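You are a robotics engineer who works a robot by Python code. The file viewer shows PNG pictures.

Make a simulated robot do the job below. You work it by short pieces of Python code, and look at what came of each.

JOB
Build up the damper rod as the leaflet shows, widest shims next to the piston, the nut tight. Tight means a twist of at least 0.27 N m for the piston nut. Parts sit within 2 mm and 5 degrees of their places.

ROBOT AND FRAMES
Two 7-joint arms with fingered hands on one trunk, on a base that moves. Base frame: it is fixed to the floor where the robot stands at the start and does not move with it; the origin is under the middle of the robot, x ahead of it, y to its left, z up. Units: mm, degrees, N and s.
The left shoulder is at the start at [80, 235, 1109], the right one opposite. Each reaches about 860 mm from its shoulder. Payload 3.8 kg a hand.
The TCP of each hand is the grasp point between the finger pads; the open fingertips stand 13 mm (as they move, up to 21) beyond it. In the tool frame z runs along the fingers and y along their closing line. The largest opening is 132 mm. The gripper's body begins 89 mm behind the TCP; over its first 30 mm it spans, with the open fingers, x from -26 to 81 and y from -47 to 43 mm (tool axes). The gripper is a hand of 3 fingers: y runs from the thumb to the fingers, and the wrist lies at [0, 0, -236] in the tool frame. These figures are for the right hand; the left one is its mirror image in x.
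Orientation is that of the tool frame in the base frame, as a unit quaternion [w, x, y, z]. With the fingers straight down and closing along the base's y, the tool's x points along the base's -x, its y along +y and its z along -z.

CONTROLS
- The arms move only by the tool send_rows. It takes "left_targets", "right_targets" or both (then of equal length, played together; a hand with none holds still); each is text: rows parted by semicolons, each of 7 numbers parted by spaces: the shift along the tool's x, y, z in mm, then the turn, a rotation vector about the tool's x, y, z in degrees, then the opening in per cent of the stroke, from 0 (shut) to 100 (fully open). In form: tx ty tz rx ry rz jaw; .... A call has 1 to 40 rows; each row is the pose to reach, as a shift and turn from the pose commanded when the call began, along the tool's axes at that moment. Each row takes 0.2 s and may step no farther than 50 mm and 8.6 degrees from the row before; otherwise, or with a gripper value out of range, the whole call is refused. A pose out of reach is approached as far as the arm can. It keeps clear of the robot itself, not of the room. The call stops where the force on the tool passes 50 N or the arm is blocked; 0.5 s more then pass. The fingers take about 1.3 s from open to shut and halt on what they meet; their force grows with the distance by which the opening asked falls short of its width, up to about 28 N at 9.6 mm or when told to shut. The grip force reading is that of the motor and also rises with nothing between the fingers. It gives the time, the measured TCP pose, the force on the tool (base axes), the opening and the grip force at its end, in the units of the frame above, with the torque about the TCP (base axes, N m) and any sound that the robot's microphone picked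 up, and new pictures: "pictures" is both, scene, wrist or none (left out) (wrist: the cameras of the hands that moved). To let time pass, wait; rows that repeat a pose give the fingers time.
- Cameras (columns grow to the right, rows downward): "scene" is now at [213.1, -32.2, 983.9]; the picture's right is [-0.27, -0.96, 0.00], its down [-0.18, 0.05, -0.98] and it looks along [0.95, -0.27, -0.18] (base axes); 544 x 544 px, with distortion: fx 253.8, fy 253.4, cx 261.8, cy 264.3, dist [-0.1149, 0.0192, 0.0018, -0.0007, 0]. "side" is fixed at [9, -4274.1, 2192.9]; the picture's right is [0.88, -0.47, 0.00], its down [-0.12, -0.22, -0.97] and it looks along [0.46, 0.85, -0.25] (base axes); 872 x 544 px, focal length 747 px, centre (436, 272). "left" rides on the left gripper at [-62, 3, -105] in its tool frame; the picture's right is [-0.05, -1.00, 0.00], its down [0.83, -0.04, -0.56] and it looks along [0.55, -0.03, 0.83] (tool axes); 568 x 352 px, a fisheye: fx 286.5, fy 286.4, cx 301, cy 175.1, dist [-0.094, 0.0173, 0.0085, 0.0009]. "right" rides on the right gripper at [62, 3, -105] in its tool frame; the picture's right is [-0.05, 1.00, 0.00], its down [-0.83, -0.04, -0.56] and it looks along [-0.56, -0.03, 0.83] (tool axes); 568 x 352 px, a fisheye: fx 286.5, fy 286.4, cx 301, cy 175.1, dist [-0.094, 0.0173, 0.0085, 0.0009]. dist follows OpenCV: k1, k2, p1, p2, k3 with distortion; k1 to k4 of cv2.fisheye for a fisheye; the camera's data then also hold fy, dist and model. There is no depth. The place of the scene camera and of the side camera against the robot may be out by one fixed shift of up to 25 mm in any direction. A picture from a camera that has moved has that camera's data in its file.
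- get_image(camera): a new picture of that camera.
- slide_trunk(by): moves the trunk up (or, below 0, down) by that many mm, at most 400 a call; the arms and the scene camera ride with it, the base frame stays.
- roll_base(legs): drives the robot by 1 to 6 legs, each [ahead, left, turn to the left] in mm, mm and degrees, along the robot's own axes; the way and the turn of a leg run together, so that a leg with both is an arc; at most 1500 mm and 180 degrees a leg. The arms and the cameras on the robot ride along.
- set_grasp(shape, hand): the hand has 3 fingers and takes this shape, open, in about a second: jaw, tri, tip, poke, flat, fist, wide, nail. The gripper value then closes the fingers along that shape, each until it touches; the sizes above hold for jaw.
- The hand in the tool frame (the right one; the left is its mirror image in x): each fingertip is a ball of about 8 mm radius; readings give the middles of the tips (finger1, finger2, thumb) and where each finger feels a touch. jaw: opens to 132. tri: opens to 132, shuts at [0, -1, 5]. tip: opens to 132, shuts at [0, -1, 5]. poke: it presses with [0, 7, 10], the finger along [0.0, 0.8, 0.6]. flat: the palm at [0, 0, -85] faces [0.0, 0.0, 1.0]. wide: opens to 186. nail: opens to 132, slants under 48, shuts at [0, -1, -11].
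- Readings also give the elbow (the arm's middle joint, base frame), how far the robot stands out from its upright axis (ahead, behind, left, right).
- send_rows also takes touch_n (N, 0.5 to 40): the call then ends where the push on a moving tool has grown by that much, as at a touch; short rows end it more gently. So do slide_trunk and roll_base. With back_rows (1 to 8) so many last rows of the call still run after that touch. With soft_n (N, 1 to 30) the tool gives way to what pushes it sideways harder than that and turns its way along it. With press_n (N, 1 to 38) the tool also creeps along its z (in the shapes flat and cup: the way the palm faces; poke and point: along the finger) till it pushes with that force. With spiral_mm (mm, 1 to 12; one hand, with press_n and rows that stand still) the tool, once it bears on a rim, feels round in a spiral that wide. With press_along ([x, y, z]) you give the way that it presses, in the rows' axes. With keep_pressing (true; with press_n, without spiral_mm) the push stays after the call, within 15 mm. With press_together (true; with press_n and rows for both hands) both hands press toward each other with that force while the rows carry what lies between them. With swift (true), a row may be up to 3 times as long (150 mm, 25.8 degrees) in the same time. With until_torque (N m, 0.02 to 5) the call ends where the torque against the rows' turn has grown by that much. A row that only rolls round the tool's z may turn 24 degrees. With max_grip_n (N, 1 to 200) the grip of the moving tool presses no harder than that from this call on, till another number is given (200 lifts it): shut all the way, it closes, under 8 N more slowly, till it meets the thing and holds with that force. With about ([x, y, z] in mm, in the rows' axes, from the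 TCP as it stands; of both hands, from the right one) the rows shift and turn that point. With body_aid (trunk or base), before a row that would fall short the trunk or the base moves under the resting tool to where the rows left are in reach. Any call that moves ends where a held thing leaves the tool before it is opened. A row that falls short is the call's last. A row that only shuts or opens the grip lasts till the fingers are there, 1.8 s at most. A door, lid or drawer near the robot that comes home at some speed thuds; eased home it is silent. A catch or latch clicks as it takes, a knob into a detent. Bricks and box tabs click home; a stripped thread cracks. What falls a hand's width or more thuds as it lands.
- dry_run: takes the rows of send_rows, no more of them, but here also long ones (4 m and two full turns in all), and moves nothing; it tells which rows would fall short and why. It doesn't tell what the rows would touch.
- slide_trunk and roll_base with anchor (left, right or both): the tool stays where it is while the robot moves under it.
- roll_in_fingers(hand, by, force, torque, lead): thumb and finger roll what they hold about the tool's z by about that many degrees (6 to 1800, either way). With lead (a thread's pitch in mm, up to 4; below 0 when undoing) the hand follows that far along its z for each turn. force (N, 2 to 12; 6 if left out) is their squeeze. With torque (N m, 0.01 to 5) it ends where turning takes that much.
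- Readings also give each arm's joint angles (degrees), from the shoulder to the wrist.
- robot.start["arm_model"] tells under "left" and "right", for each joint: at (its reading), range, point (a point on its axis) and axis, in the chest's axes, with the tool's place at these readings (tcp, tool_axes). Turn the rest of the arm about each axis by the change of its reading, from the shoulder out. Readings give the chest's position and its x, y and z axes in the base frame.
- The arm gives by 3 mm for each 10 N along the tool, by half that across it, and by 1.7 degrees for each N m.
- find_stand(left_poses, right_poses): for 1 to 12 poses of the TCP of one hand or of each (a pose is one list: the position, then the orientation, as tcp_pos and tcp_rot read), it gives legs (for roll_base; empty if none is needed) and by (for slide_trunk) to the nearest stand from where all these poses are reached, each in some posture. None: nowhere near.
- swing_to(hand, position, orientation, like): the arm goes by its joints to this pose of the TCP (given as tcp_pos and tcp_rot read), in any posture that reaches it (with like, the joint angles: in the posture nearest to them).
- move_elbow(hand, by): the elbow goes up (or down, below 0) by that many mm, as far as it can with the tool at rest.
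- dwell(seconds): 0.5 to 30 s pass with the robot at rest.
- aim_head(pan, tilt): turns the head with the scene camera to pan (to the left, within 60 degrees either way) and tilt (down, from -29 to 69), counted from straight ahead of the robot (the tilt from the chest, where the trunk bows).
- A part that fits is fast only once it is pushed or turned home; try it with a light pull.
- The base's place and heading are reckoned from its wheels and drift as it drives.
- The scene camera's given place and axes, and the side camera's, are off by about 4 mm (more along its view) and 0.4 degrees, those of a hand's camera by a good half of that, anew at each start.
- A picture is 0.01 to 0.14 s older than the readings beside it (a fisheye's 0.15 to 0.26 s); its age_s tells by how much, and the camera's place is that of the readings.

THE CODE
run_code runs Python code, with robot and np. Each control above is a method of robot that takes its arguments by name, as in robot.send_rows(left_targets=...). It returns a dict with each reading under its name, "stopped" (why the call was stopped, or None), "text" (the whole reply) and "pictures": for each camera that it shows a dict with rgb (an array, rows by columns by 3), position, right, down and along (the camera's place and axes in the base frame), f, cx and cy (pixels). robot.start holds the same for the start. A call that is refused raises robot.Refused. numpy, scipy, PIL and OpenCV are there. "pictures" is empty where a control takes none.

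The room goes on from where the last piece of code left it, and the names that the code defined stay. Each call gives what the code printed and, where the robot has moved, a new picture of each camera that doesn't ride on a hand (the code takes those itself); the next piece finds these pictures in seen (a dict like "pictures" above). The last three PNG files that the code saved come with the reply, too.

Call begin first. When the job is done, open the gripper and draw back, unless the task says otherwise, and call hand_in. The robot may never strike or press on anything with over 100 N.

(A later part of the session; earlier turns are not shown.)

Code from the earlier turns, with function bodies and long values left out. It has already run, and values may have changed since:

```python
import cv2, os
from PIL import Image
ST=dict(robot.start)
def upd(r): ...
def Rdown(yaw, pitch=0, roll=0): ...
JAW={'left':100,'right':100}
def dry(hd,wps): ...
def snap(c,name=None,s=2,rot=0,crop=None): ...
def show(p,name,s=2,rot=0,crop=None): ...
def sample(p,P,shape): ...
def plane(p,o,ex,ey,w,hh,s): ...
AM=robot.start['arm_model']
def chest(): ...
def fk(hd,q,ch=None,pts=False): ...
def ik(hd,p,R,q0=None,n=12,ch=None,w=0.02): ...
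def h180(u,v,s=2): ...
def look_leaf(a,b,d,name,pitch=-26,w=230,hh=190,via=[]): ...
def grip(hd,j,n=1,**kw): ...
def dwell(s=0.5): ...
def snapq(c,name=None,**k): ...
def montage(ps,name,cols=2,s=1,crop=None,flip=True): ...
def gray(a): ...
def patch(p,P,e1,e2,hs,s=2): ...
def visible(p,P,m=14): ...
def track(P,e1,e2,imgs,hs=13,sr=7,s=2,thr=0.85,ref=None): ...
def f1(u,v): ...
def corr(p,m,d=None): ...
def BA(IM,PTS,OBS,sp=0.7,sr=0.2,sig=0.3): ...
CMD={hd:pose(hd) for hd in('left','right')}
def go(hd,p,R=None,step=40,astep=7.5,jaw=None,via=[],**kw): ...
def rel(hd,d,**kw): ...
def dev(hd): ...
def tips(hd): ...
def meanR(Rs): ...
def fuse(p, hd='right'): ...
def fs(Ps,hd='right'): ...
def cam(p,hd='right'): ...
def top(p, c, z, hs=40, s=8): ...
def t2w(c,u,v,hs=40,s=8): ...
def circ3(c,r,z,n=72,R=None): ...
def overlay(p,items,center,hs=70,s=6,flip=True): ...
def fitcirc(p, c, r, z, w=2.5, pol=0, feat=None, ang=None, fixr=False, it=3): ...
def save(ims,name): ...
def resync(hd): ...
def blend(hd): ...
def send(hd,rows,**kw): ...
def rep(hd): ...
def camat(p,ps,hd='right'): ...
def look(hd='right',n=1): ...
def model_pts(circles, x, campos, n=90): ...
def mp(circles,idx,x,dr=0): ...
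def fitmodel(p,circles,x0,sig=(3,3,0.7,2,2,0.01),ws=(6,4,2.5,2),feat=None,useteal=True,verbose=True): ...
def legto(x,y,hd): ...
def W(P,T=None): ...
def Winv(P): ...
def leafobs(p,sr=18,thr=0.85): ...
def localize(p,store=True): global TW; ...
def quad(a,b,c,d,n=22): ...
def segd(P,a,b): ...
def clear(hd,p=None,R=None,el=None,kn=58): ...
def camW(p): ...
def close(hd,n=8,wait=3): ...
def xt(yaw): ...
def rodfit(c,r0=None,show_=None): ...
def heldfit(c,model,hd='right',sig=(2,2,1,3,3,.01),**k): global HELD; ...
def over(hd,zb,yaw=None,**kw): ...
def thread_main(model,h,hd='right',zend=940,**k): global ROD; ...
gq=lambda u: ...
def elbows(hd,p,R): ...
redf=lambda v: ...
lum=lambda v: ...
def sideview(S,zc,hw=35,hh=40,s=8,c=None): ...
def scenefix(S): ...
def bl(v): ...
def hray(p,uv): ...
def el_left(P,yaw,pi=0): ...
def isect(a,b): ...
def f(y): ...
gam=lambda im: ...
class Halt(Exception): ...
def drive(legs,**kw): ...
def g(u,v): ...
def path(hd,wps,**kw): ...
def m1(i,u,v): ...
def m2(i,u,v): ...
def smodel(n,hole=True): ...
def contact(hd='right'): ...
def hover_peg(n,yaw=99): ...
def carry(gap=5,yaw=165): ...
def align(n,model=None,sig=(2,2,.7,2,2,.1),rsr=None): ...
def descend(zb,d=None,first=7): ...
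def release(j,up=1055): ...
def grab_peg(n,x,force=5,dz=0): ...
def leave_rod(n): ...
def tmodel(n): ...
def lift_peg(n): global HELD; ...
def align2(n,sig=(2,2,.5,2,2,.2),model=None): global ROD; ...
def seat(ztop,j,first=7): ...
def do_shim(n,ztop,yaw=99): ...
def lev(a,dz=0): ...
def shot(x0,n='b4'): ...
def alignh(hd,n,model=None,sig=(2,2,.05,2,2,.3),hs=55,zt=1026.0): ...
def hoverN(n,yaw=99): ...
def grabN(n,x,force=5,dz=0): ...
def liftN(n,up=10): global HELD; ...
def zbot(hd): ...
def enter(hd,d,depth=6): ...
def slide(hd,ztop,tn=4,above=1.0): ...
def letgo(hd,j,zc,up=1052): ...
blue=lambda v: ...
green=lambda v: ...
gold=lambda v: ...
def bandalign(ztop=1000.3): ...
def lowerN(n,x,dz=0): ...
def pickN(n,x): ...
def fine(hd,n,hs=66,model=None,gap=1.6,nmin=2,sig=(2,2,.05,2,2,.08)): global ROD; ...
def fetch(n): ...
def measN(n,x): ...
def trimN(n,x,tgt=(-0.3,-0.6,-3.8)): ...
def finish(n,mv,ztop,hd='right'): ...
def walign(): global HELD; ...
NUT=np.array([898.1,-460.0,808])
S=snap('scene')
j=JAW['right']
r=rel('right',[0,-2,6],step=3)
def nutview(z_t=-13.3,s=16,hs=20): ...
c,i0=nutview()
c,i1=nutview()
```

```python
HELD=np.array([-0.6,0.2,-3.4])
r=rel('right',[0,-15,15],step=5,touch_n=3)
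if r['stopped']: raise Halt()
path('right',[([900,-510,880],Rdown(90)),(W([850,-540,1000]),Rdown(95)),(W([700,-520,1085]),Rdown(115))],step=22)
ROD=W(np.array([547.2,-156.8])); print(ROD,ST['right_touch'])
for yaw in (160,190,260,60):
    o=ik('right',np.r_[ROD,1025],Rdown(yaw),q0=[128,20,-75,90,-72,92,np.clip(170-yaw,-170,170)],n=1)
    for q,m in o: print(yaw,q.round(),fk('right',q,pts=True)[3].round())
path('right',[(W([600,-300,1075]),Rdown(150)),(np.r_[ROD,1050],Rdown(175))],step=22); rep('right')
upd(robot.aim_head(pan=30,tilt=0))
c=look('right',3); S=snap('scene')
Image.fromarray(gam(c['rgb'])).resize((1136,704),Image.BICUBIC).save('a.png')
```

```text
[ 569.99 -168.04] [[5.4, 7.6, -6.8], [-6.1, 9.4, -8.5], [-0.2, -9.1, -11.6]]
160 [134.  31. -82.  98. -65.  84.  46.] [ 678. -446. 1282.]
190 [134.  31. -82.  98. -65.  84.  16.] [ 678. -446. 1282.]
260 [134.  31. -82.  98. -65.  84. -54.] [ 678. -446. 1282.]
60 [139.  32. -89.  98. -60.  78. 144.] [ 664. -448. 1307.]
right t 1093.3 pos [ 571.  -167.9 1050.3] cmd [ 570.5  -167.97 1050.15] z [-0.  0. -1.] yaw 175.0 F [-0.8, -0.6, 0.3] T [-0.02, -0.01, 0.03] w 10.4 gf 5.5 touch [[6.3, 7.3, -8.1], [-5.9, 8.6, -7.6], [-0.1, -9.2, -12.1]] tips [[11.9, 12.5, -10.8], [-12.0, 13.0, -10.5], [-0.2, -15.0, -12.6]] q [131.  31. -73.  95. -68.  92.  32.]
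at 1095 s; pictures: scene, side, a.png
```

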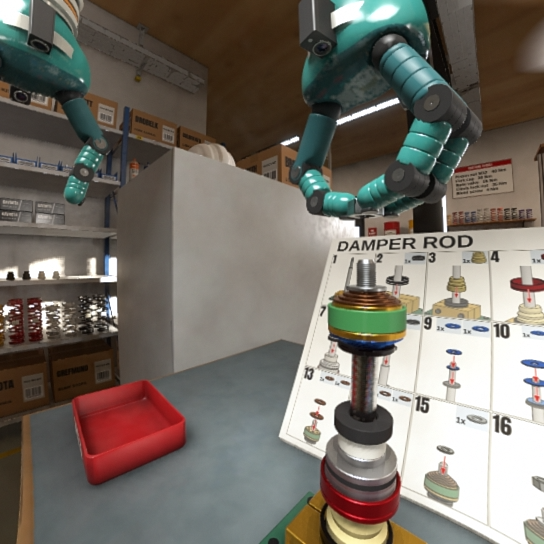

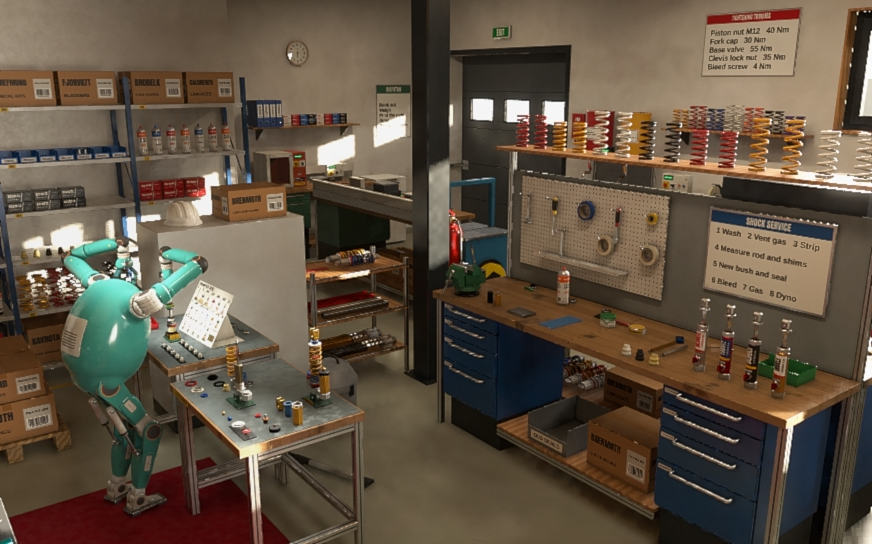

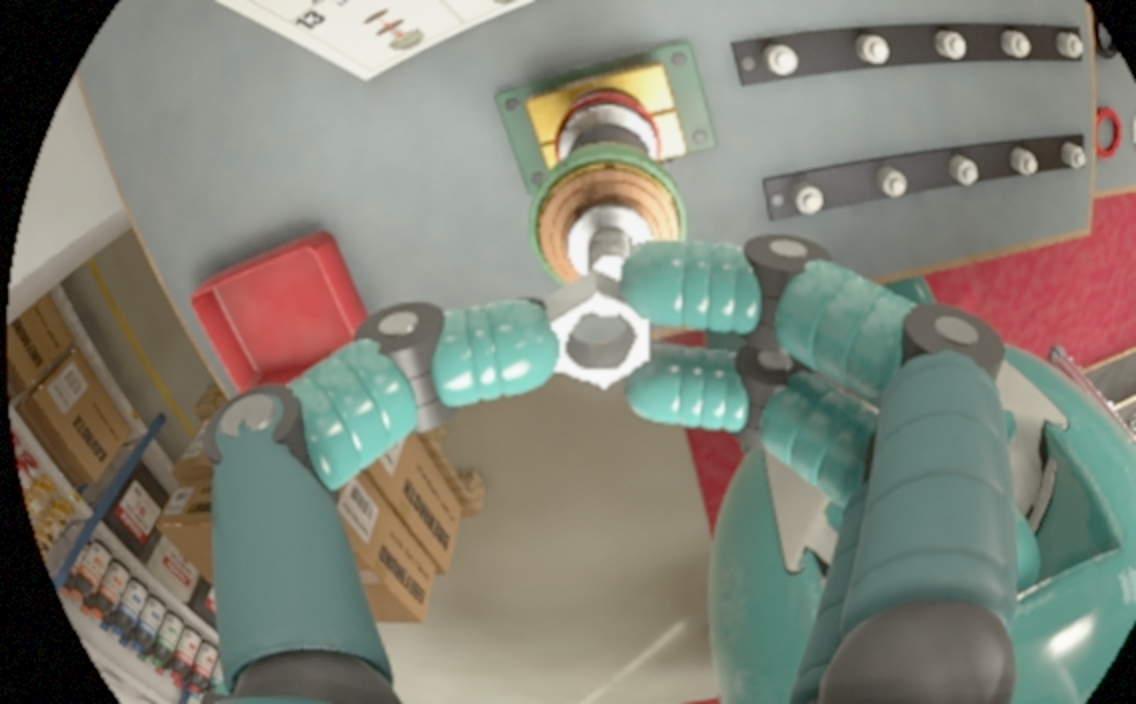

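```python
upd(robot.aim_head(pan=42,tilt=-8))
c,i0=nutview(); S=snap('scene')
rr,P2=fitmodel(c,[(12,0,'all')],[*ROD,1009.5],sig=(3,3,.01,.01,.01,.2),ws=(5,3,2,1.5))
r2,P3=fitmodel(c,[(23.1,11.7,'far'),(23.1,0.2,'near')],[*ROD,986.5],sig=(3,3,.01,.01,.01,.3),ws=(5,3,2,1.5),useteal=False,feat=green)
print(S['position'])
sv,e=sideview(S,1035,35,35,12)
save([i0,overlay(c,[(P2,(255,0,0)),(P3,(0,0,255)),(circ3(rr,4.55,1025.8,24),(255,0,0))],[*ROD,1020],hs=60,s=5)],'a'); save([sv],'b')
```

```text
fit [ 568.89 -169.45 1009.5     0.     -0.     -0.22] n 89 / 90 med 0.47 inl 0.51
fit [ 566.86 -169.95  986.5    -0.     -0.     -0.15] n 69 / 87 med 0.25 inl 0.77
[ 404.5 -245.1 1033.4]
at 1097 s; pictures: scene, side, a.png, b.png
```

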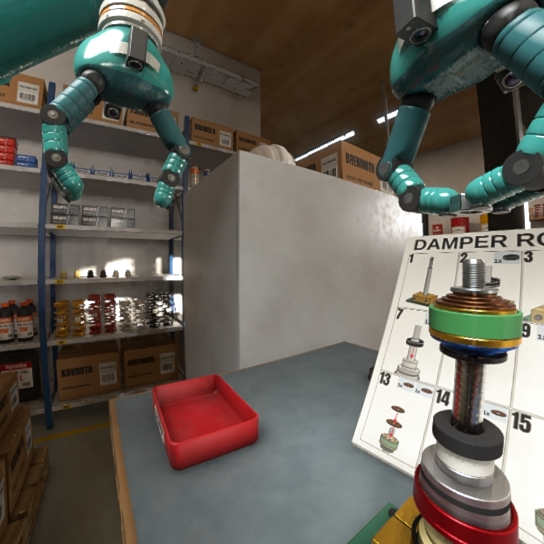

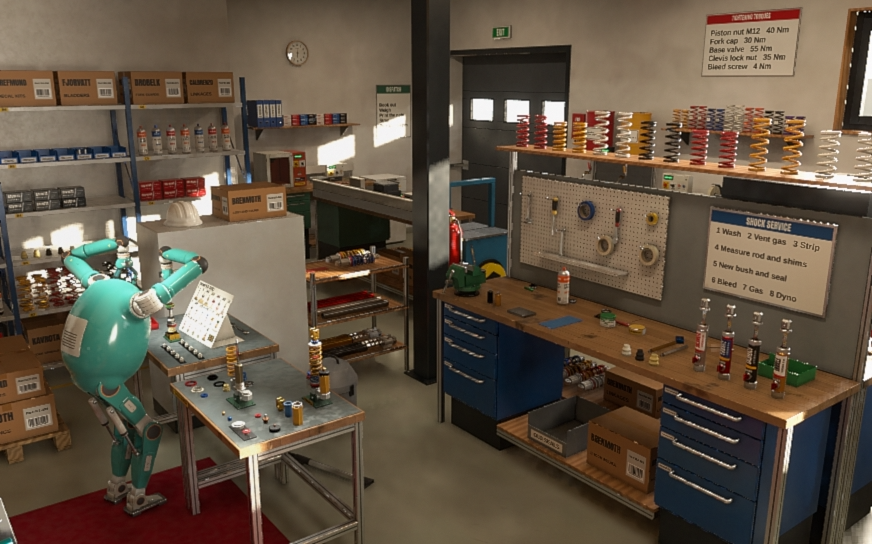

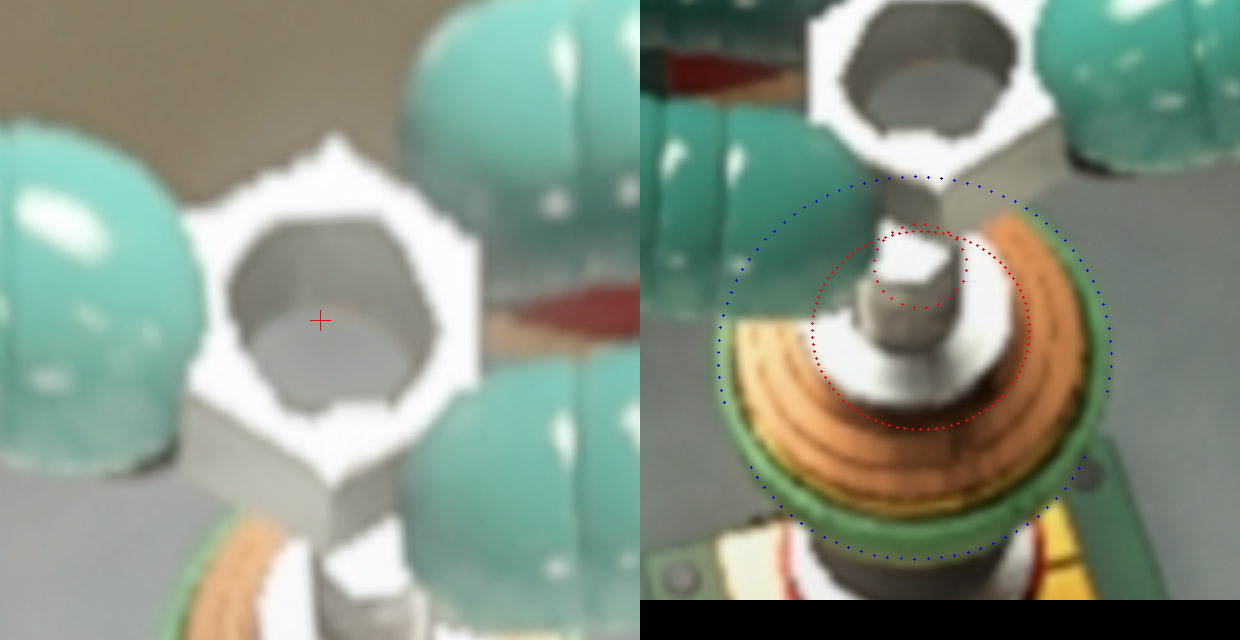

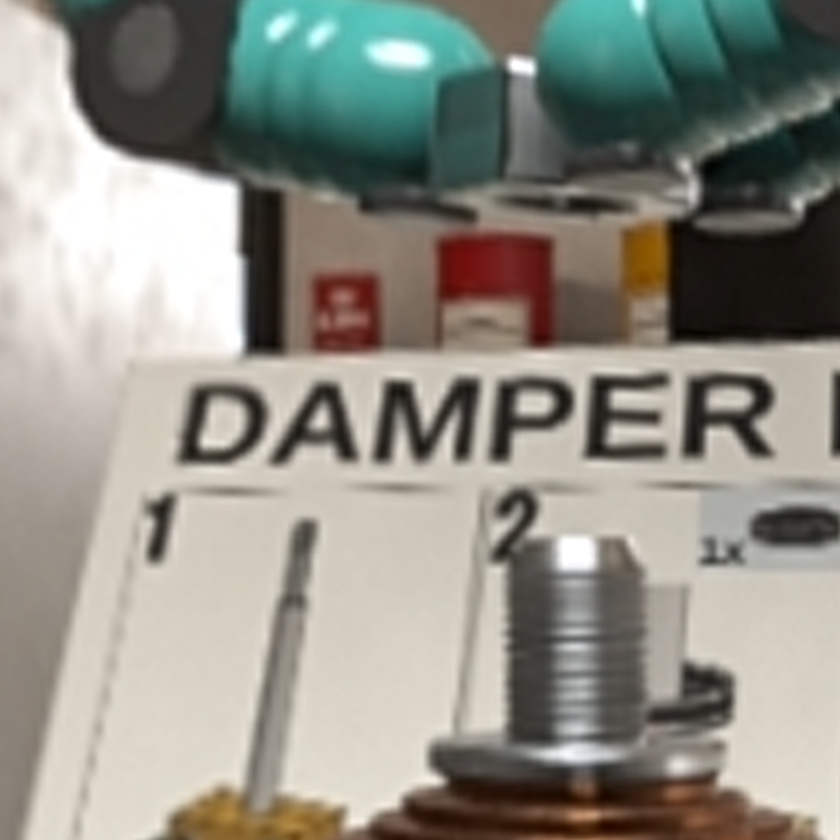

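```python
ROD=np.array([567.0,-169.9]); R=Rdown(175); HELD=np.array([-0.4,0.6,-3.8])
upd(robot.aim_head(pan=36,tilt=-6))
r=go('right',np.r_[ROD-20*R[:2,0],1034]-R@HELD,R,step=6,touch_n=2); rep('right')
c,i0=nutview(-13.8); S=snap('scene')
rr,P2=fitmodel(c,[(4.55,0,'all')],[*ROD,1025.8],sig=(3,3,.01,.01,.01,.08),ws=(5,4,3,2,1.5),useteal=False,feat=lum)
r2,P3=fitmodel(c,[(23.1,11.7,'far'),(23.1,0.2,'near')],[*ROD,986.5],sig=(3,3,.01,.01,.01,.3),ws=(5,3,2,1.5),useteal=False,feat=green)
save([i0,overlay(c,[(P2[::2],(255,0,0)),(P3,(0,0,255))],[*ROD,1025],hs=64,s=5),sideview(S,1025,25,25,12)[0]],'a')
```

```text
right t 1099.8 pos [ 547.5 -168.1 1031.2] cmd [ 547.52 -167.76 1030.53] z [ 0.    0.01 -1.  ] yaw 175.0 F [0.3, 0.4, 0.3] T [0.03, 0.0, -0.04] w 10.4 gf 6.9 touch [[6.7, 8.4, -7.6], [-6.2, 9.4, -7.7], [-0.1, -10.0, -12.4]] tips [[11.9, 12.5, -10.8], [-12.0, 13.0, -10.5], [-0.2, -15.0, -12.6]] q [130.  29. -74.  99. -69.  90.  37.]
fit [ 566.24 -170.68 1025.8     0.      0.      0.25] n 90 / 90 med 0.37 inl 0.58
fit [ 567.85 -169.89  986.5    -0.      0.     -0.7 ] n 87 / 87 med 0.51 inl 0.49
at 1100 s; pictures: scene, side, a.png
```

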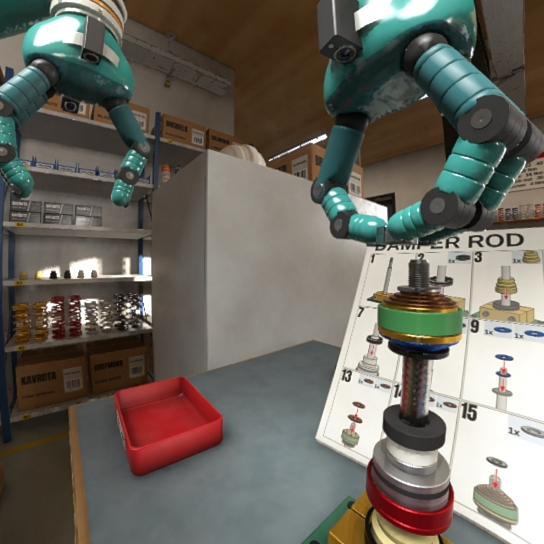

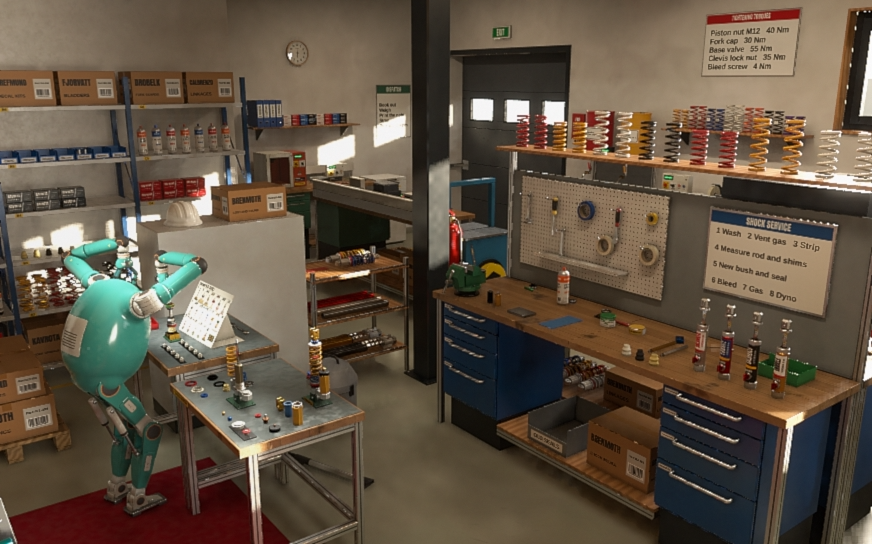

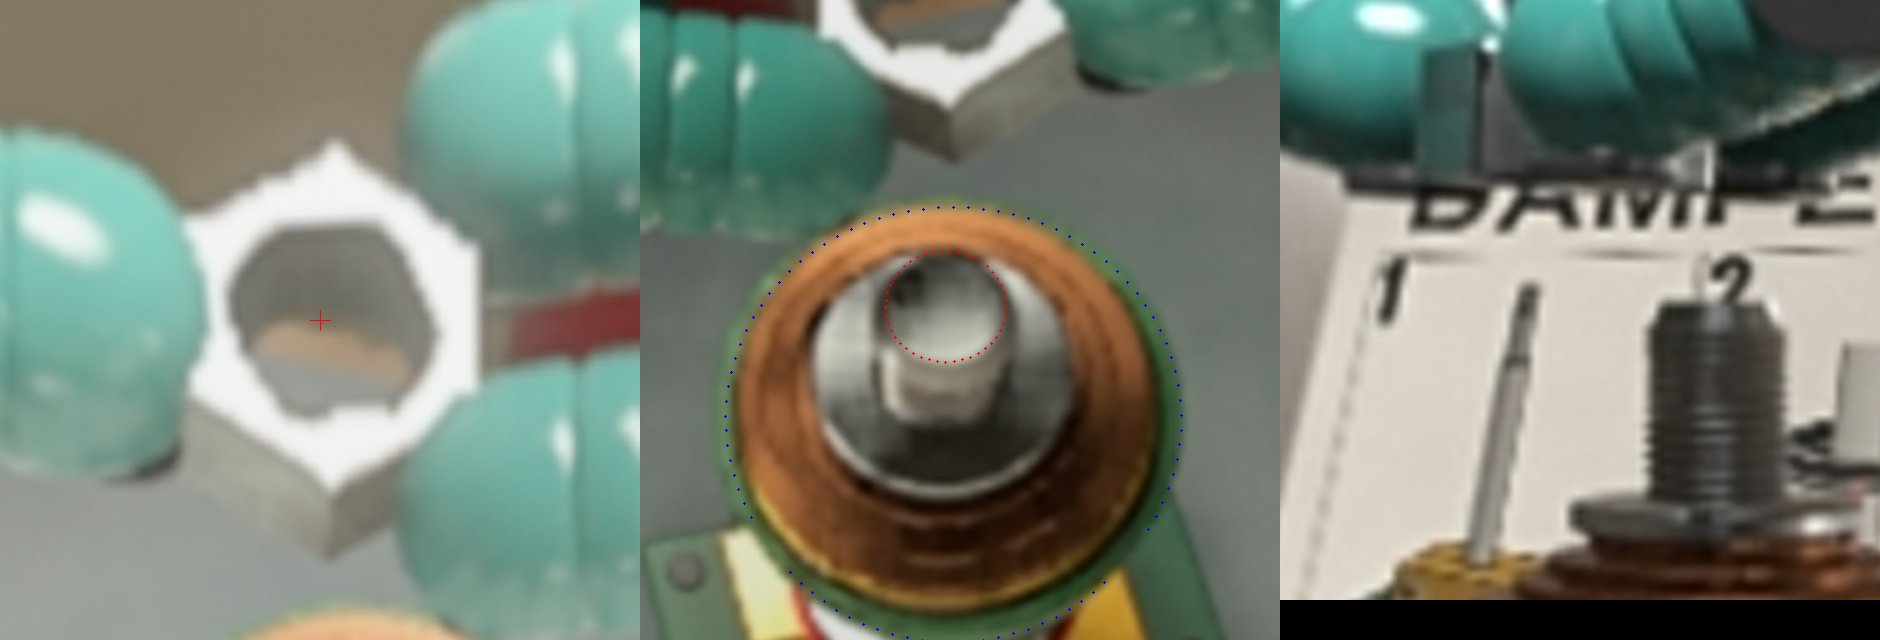

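```python
Ss=[snap('scene') for i in range(4)]; S=dict(Ss[0]); S['rgb']=np.mean([s['rgb'] for s in Ss],0).round().astype(np.uint8)
sv=sideview(S,1025,25,25,12)[0].astype(float).mean(2)
for a,b in ((370,400),(400,460),(460,500)):
    pr=sv[335:495,a:b].mean(1); pr=pr-cv2.GaussianBlur(pr[:,None],(0,0),12)[:,0]; per=np.arange(12,30,.1)
    pw=[abs((pr*np.hanning(len(pr))*np.exp(2j*np.pi*np.arange(len(pr))/p_)).sum()) for p_ in per]; print('pitch',per[np.argmax(pw)]/12*0.975)
ROD=np.array([566.5,-170.7]); HELD=np.array([-0.3,0.65,-3.9])
r=over('right',1033,step=6); r=over('right',1028,step=1.5,touch_n=1.5); rep('right')
c,i0=nutview(-13.8); S=snap('scene'); p,R=c['tcp']
i1=plane(c,np.r_[ROD,1025.8]+R@[-15,-15,0],R[:,1],R[:,0],30,30,20).copy(); cv2.circle(i1,(300,300),91,(255,0,0),1)
save([i0,gam(i1),sideview(S,1028,20,20,15)[0]],'a')
```

```text
pitch 1.3974999999999984
pitch 1.3243749999999985
pitch 1.3812499999999985
right t 1102.4 pos [ 567.7 -168.6 1023.6] cmd [ 567.03 -169.77 1024.  ] z [ 0.    0.01 -1.  ] yaw 175.0 F [-0.6, -0.6, -0.6] T [0.0, 0.0, -0.01] w 10.4 gf 5.8 touch [[6.8, 8.7, -8.1], [-5.6, 8.8, -8.1], [0.0, -8.9, -12.4]] tips [[11.9, 12.5, -10.8], [-12.0, 13.0, -10.5], [-0.2, -15.0, -12.6]] q [129.  30. -75.  98. -70.  89.  34.]
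at 1103 s; pictures: scene, side, a.png
```

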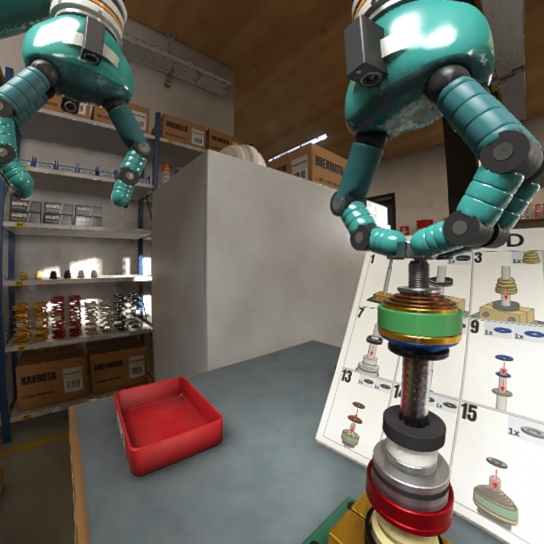

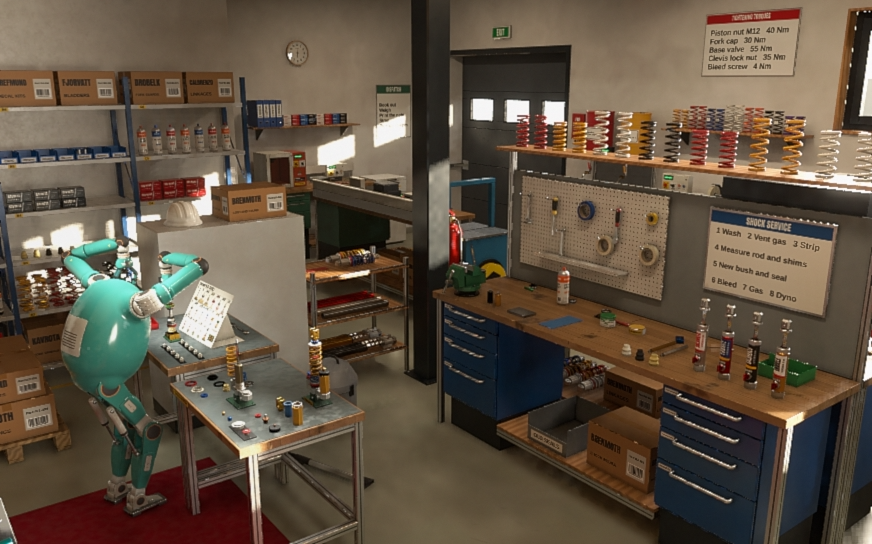

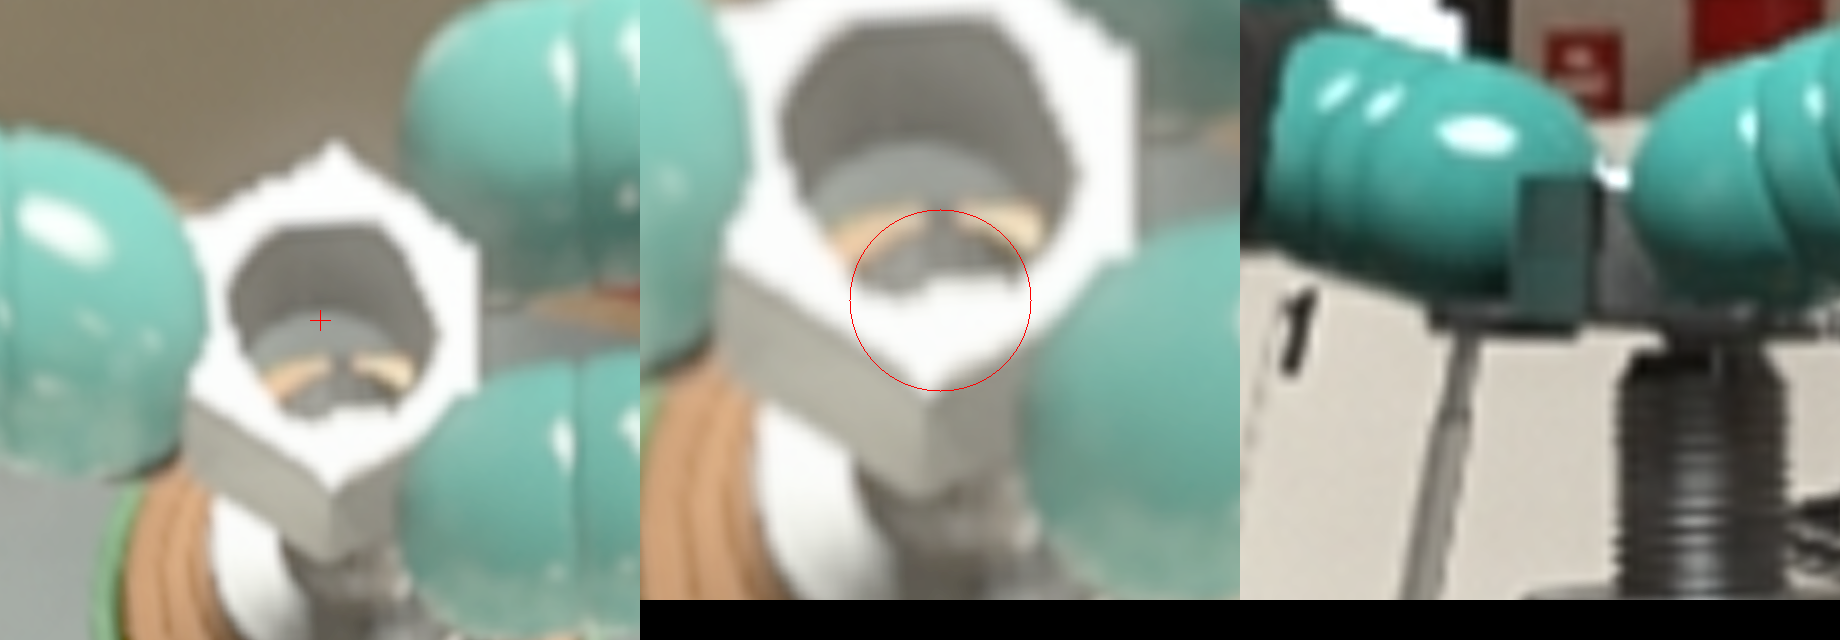

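```python
def nutshot(zc=1025):
    c,i0=nutview(-13.8,s=14); S=snap('scene'); p,R=c['tcp']
    i1=plane(c,np.r_[ROD,1025.8]+R@[-15,-15,0],R[:,1],R[:,0],30,30,18).copy(); cv2.circle(i1,(270,270),82,(255,0,0),1)
    return [i0,gam(i1),sideview(S,zc,22,22,14)[0]]
r=rel('right',[0.5,-0.9,-0.8],step=0.6,touch_n=1.5); rep('right'); save(nutshot(),'a')
r=rel('right',[0,0,-6],step=0.4,touch_n=1.5); rep('right'); print(zbot('right')); save(nutshot(),'b')
```

```text
right t 1103.7 pos [ 568.3 -170.2 1022.2] cmd [ 567.65 -170.59 1023.03] z [ 0.    0.01 -1.  ] yaw 175.0 F [-0.4, 1.2, -1.5] T [0.02, 0.0, 0.03] w 10.4 gf 5.5 touch [[6.0, 7.2, -7.5], [-6.1, 10.1, -8.0], [0.4, -8.9, -12.1]] tips [[11.9, 12.5, -10.8], [-12.0, 13.0, -10.5], [-0.2, -15.0, -12.6]] q [129.  31. -75.  98. -70.  89.  34.]
STOPPED: stopped in row 10 (right hand): the force on the tool changed by as much as was asked; the commanded pose now lies on the row's line, as far along as 
right t 1106.8 pos [ 567.7 -170.5 1020.6] cmd [ 567.7 -170.5 1020.6] z [ 0.    0.01 -1.  ] yaw 175.0 F [-0.5, 1.0, 0.1] T [0.0, 0.0, 0.0] w 10.4 gf 5.8 touch [[6.1, 8.8, -6.9], [-5.5, 9.0, -7.8], [0.2, -9.0, -11.9]] tips [[11.9, 12.5, -10.8], [-12.0, 13.0, -10.5], [-0.2, -15.0, -12.6]] q [129.  31. -76.  99. -70.  88.  34.]
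1024.4961126900853
at 1107 s; pictures: scene, side, a.png, b.png
```

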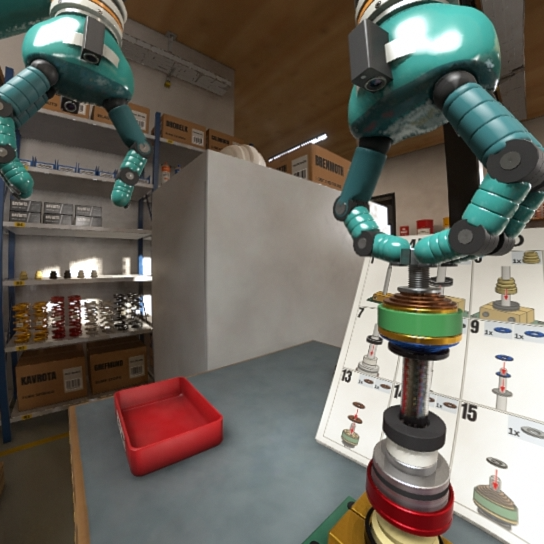

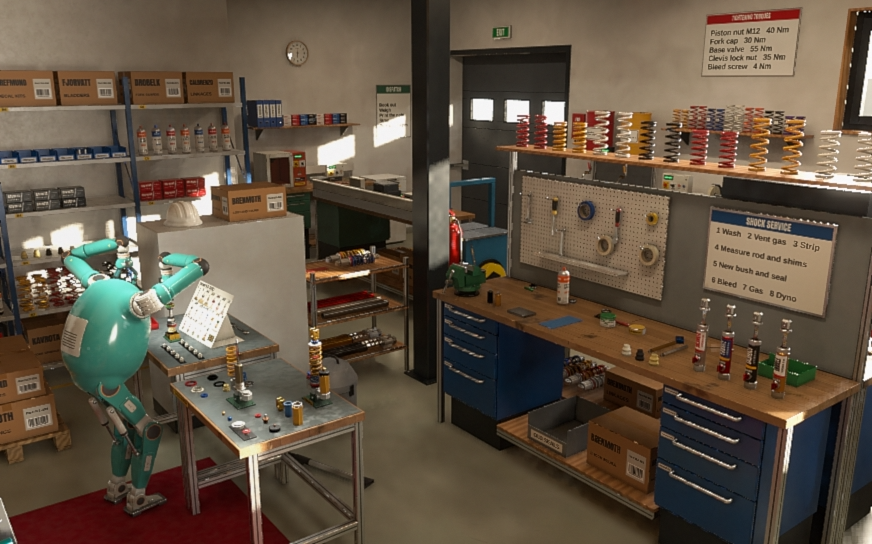

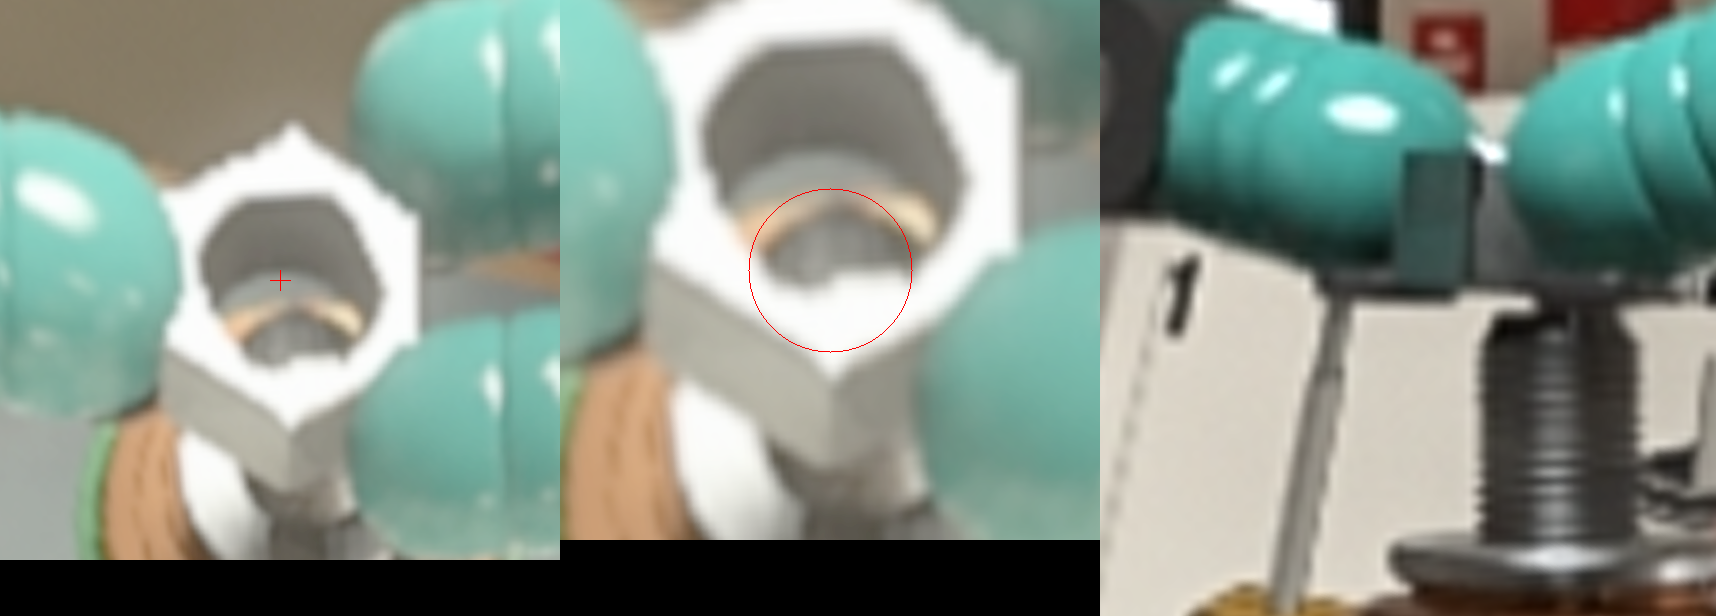

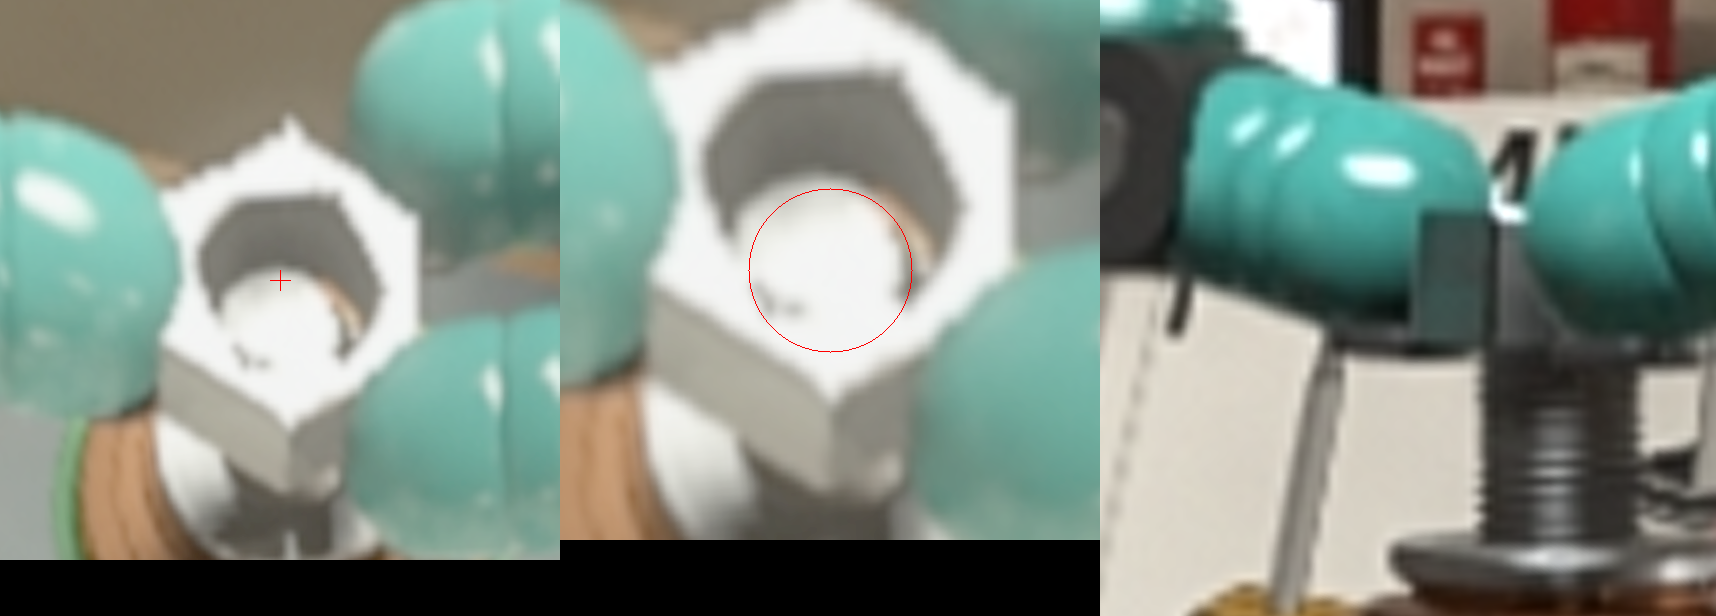

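```python
r=rel('right',[-0.1,0.5,0]); rep('right')
r=send('right',[[0,0,0,0,0,0,0]]*8,press_n=3); rep('right'); print(zbot('right')); print(r['text'][-600:]); save(nutshot(),'a')
```

```text
right t 1107.6 pos [ 567.7 -170.5 1020.6] cmd [ 567.65 -170.25 1020.6 ] z [ 0.    0.01 -1.  ] yaw 175.0 F [0.9, -0.1, 0.0] T [0.02, 0.0, -0.01] w 10.4 gf 6.1 touch [[6.0, 7.2, -6.3], [-6.1, 8.6, -7.9], [0.3, -8.9, -11.3]] tips [[11.9, 12.5, -10.8], [-12.0, 13.0, -10.5], [-0.2, -15.0, -12.6]] q [129.  31. -76.  99. -70.  88.  34.]
right t 1109.5 pos [ 567.1 -171.3 1010.4] cmd [ 567.1 -171.3 1010.4] z [ 0.    0.01 -1.  ] yaw 175.0 F [-0.1, 0.7, 1.0] T [0.0, -0.02, 0.0] w 10.4 gf 5.9 touch [[6.4, 8.2, -7.1], [-6.0, 9.5, -8.2], [0.2, -9.6, -12.0]] tips [[11.9, 12.5, -10.8], [-12.0, 13.0, -10.5], [-0.1, -16.3, -12.1]] q [128.  30. -76.  99. -71.  88.  35.]
1014.2961126900852
5, -10.8], [-12.0, 13.0, -10.5], [-0.1, -16.3, -12.1]]
right_touch: [[6.4, 8.2, -7.1], [-6.0, 9.5, -8.2], [0.2, -9.6, -12.0]]
right_joint angles: [127.9, 30.5, -76.2, 99.4, -70.9, 87.8, 34.7]
right_elbow: [691.6, -443.1, 1250.2]
right joints allow a turn about the tool's z of: [170.0, -210.0]
trunk travel left (down, up): [-422.0, 60.0]
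robot x, y, heading: [263.3, -393.2, 23.1]
stands out: [448.0, 280.0, 616.0, 304.0]
chest position: [283.6, -380.2, 1125.0]
chest axes: [[0.8618, 0.3663, -0.3508], [-0.3912, 0.9203, -0.0001], [0.3228, 0.1373, 0.9364]]
head pan, tilt: [36.1, 0.0]
stops so far: 2
at 1110 s; pictures: scene, side, a.png
```

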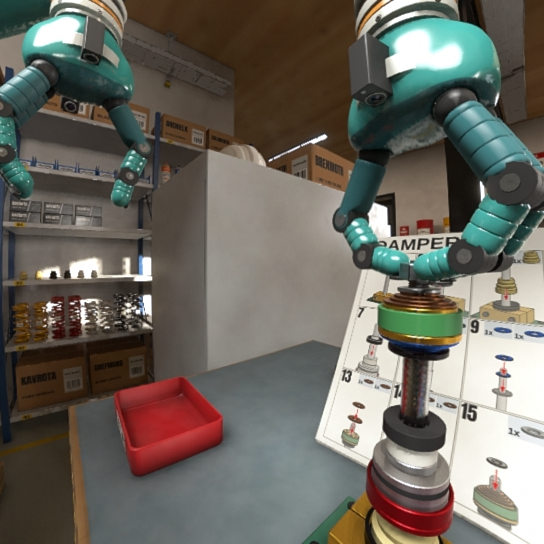

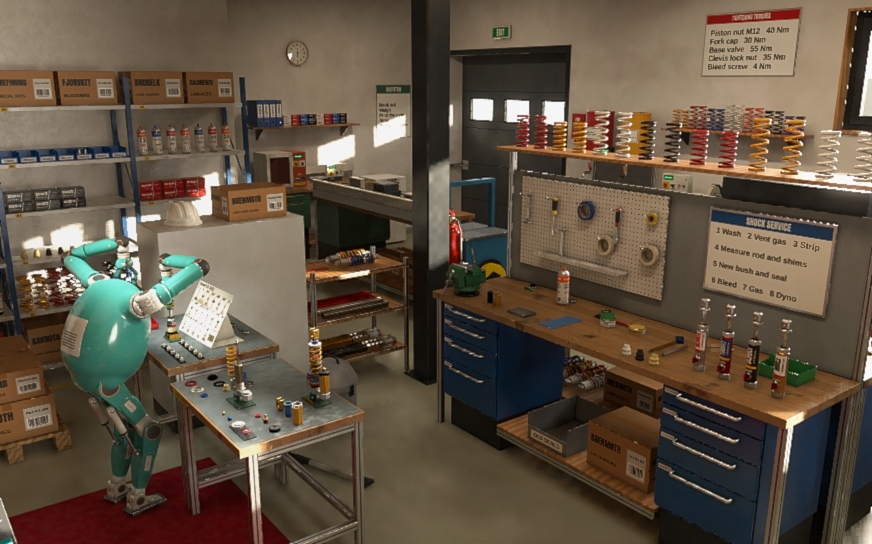

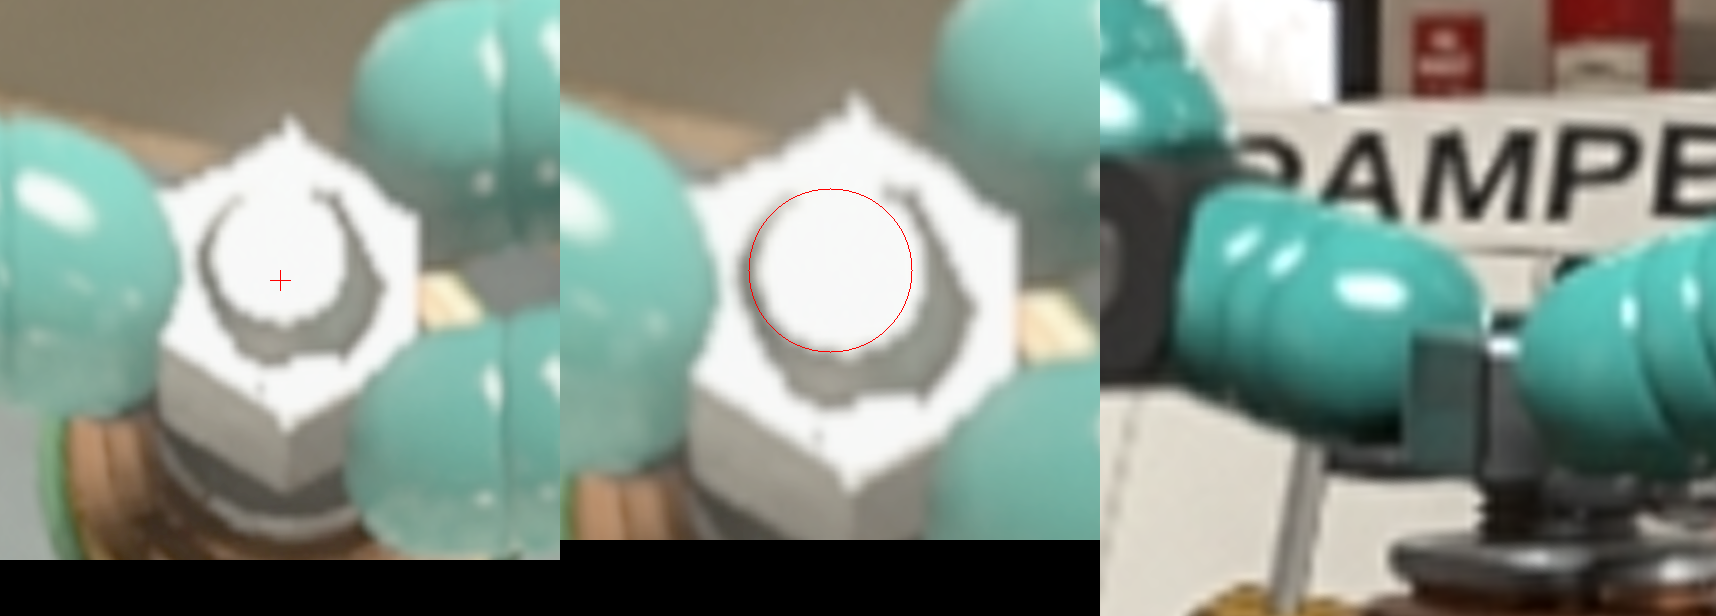

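```python
r=rel('right',[0,0.3,-3],step=0.3,touch_n=2); rep('right'); print(zbot('right'))
if r['stopped']:
    r=send('right',[[0,0,0,0,0,0,0]]*6,press_n=3); rep('right'); print(zbot('right'))
save(nutshot(1018),'a')
```

```text
STOPPED: stopped in row 6 (right hand): the force on the tool changed by as much as was asked; the commanded pose now lies on the row's line, as far along as t
right t 1111.7 pos [ 567.5 -169.3 1009.8] cmd [ 567.5 -169.3 1009.8] z [ 0.    0.01 -1.  ] yaw 175.0 F [0.0, -0.4, 0.8] T [-0.05, 0.0, -0.01] w 10.4 gf 5.7 touch [[7.8, 7.6, -6.1], [-7.2, 7.8, -5.3], [-1.1, -9.0, -12.1]] tips [[11.9, 12.5, -10.8], [-11.7, 13.6, -11.1], [-0.1, -16.3, -12.1]] q [128.  30. -76.  99. -71.  88.  35.]
1013.6961126900852
right t 1113.2 pos [ 567.6 -170.6 1010. ] cmd [ 567.6 -170.6 1010. ] z [ 0.    0.01 -1.  ] yaw 175.0 F [-2.4, 1.3, 4.1] T [-0.11, -0.01, -0.02] w 11.1 gf 5.6 touch [[5.9, 7.0, -6.2], [-6.8, 7.3, -4.8], [0.1, -9.6, -12.1]] tips [[11.1, 12.5, -11.3], [-11.5, 12.3, -11.0], [-0.1, -16.3, -12.1]] q [128.  30. -76. 100. -71.  88.  35.]
1013.8961126900853
at 1114 s; pictures: scene, side, a.png
```

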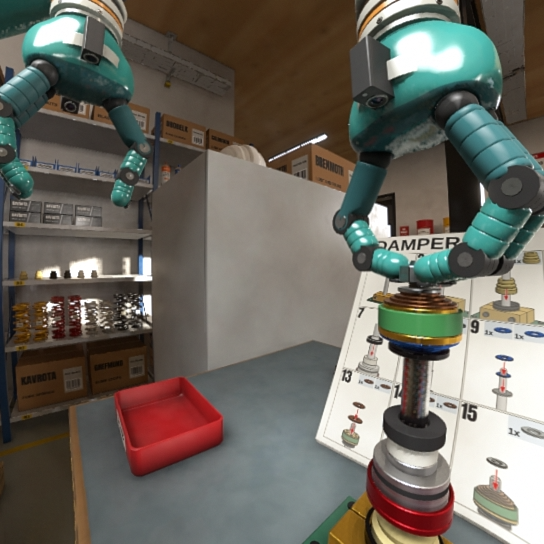

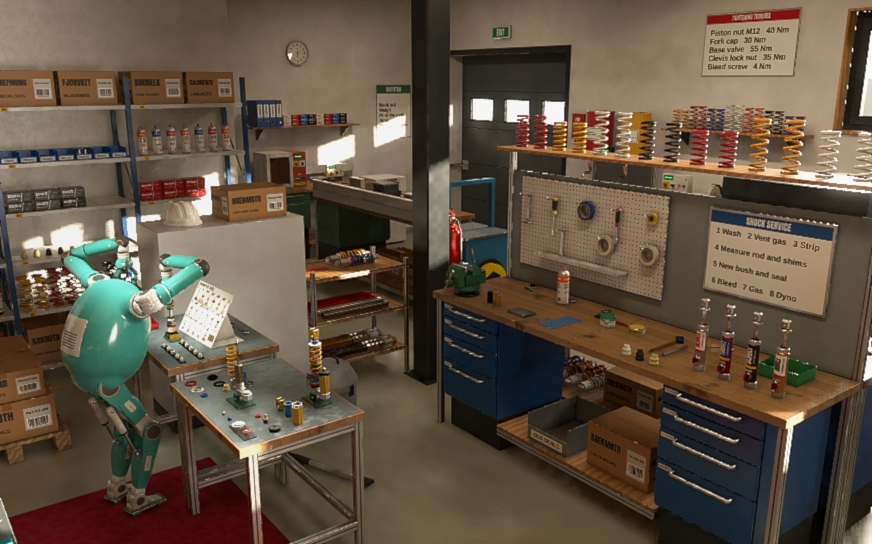

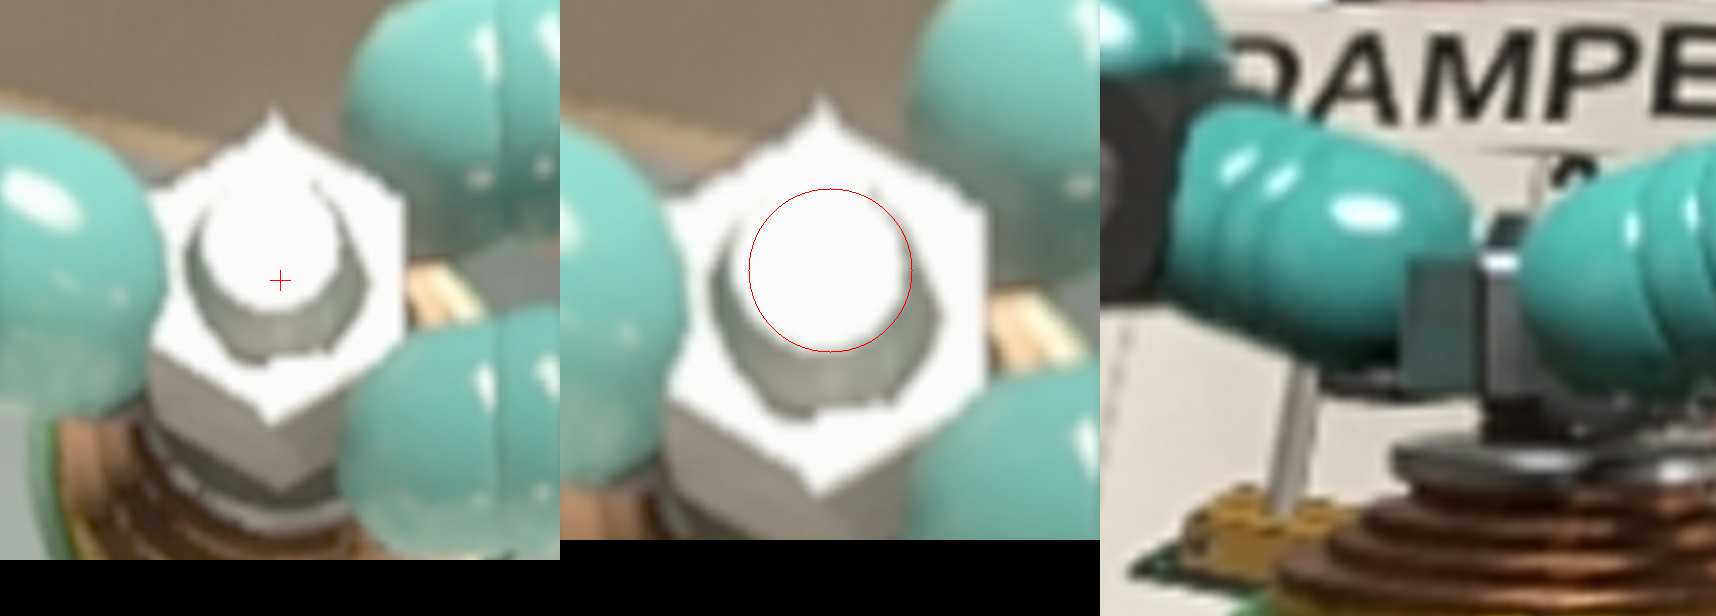

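```python
r=rel('right',[-0.35,0.2,0.3]); 
def twist(a,step=12,**kw):
    nrow=int(np.ceil(abs(a)/step)); j=kw.pop('j',JAW['right']); dz=kw.pop('dz',0)
    return send('right',[[0,0,dz*(i+1)/nrow,0,0,a*(i+1)/nrow,j] for i in range(nrow)],**kw)
r=twist(60,10,press_n=2.5,until_torque=0.15,max_grip_n=9); rep('right')
if not r['stopped']:
    r=twist(60,10,press_n=2.5,until_torque=0.15); rep('right')
save(nutshot(1018),'a')
```

```text
right t 1115.6 pos [ 567.3 -170.6 1009.1] cmd [ 567.3 -170.6 1009.1] z [ 0.  0. -1.] yaw 115.0 F [0.8, 3.0, 1.2] T [-0.02, 0.06, -0.01] w 10.0 gf 9.0 touch [[6.0, 7.8, -9.7], [-5.8, 8.8, -10.7], [-0.2, -9.7, -11.2]] tips [[11.1, 12.5, -11.3], [-11.5, 12.3, -11.0], [0.6, -14.2, -12.2]] q [133.  31. -82. 100. -67.  83.  93.]
right t 1117.2 pos [ 567.9 -171.3 1009.1] cmd [ 567.9 -171.3 1009.1] z [-0.  0. -1.] yaw 54.9 F [1.3, 0.3, 2.7] T [0.01, 0.05, 0.01] w 10.0 gf 8.9 touch [[5.5, 8.7, -11.7], [-7.1, 8.6, -10.2], [-0.2, -7.9, -12.8]] tips [[11.1, 12.5, -11.3], [-11.9, 12.0, -10.8], [0.2, -14.6, -12.3]] q [138.  32. -89. 100. -62.  76. 150.]
at 1118 s; pictures: scene, side, a.png
```

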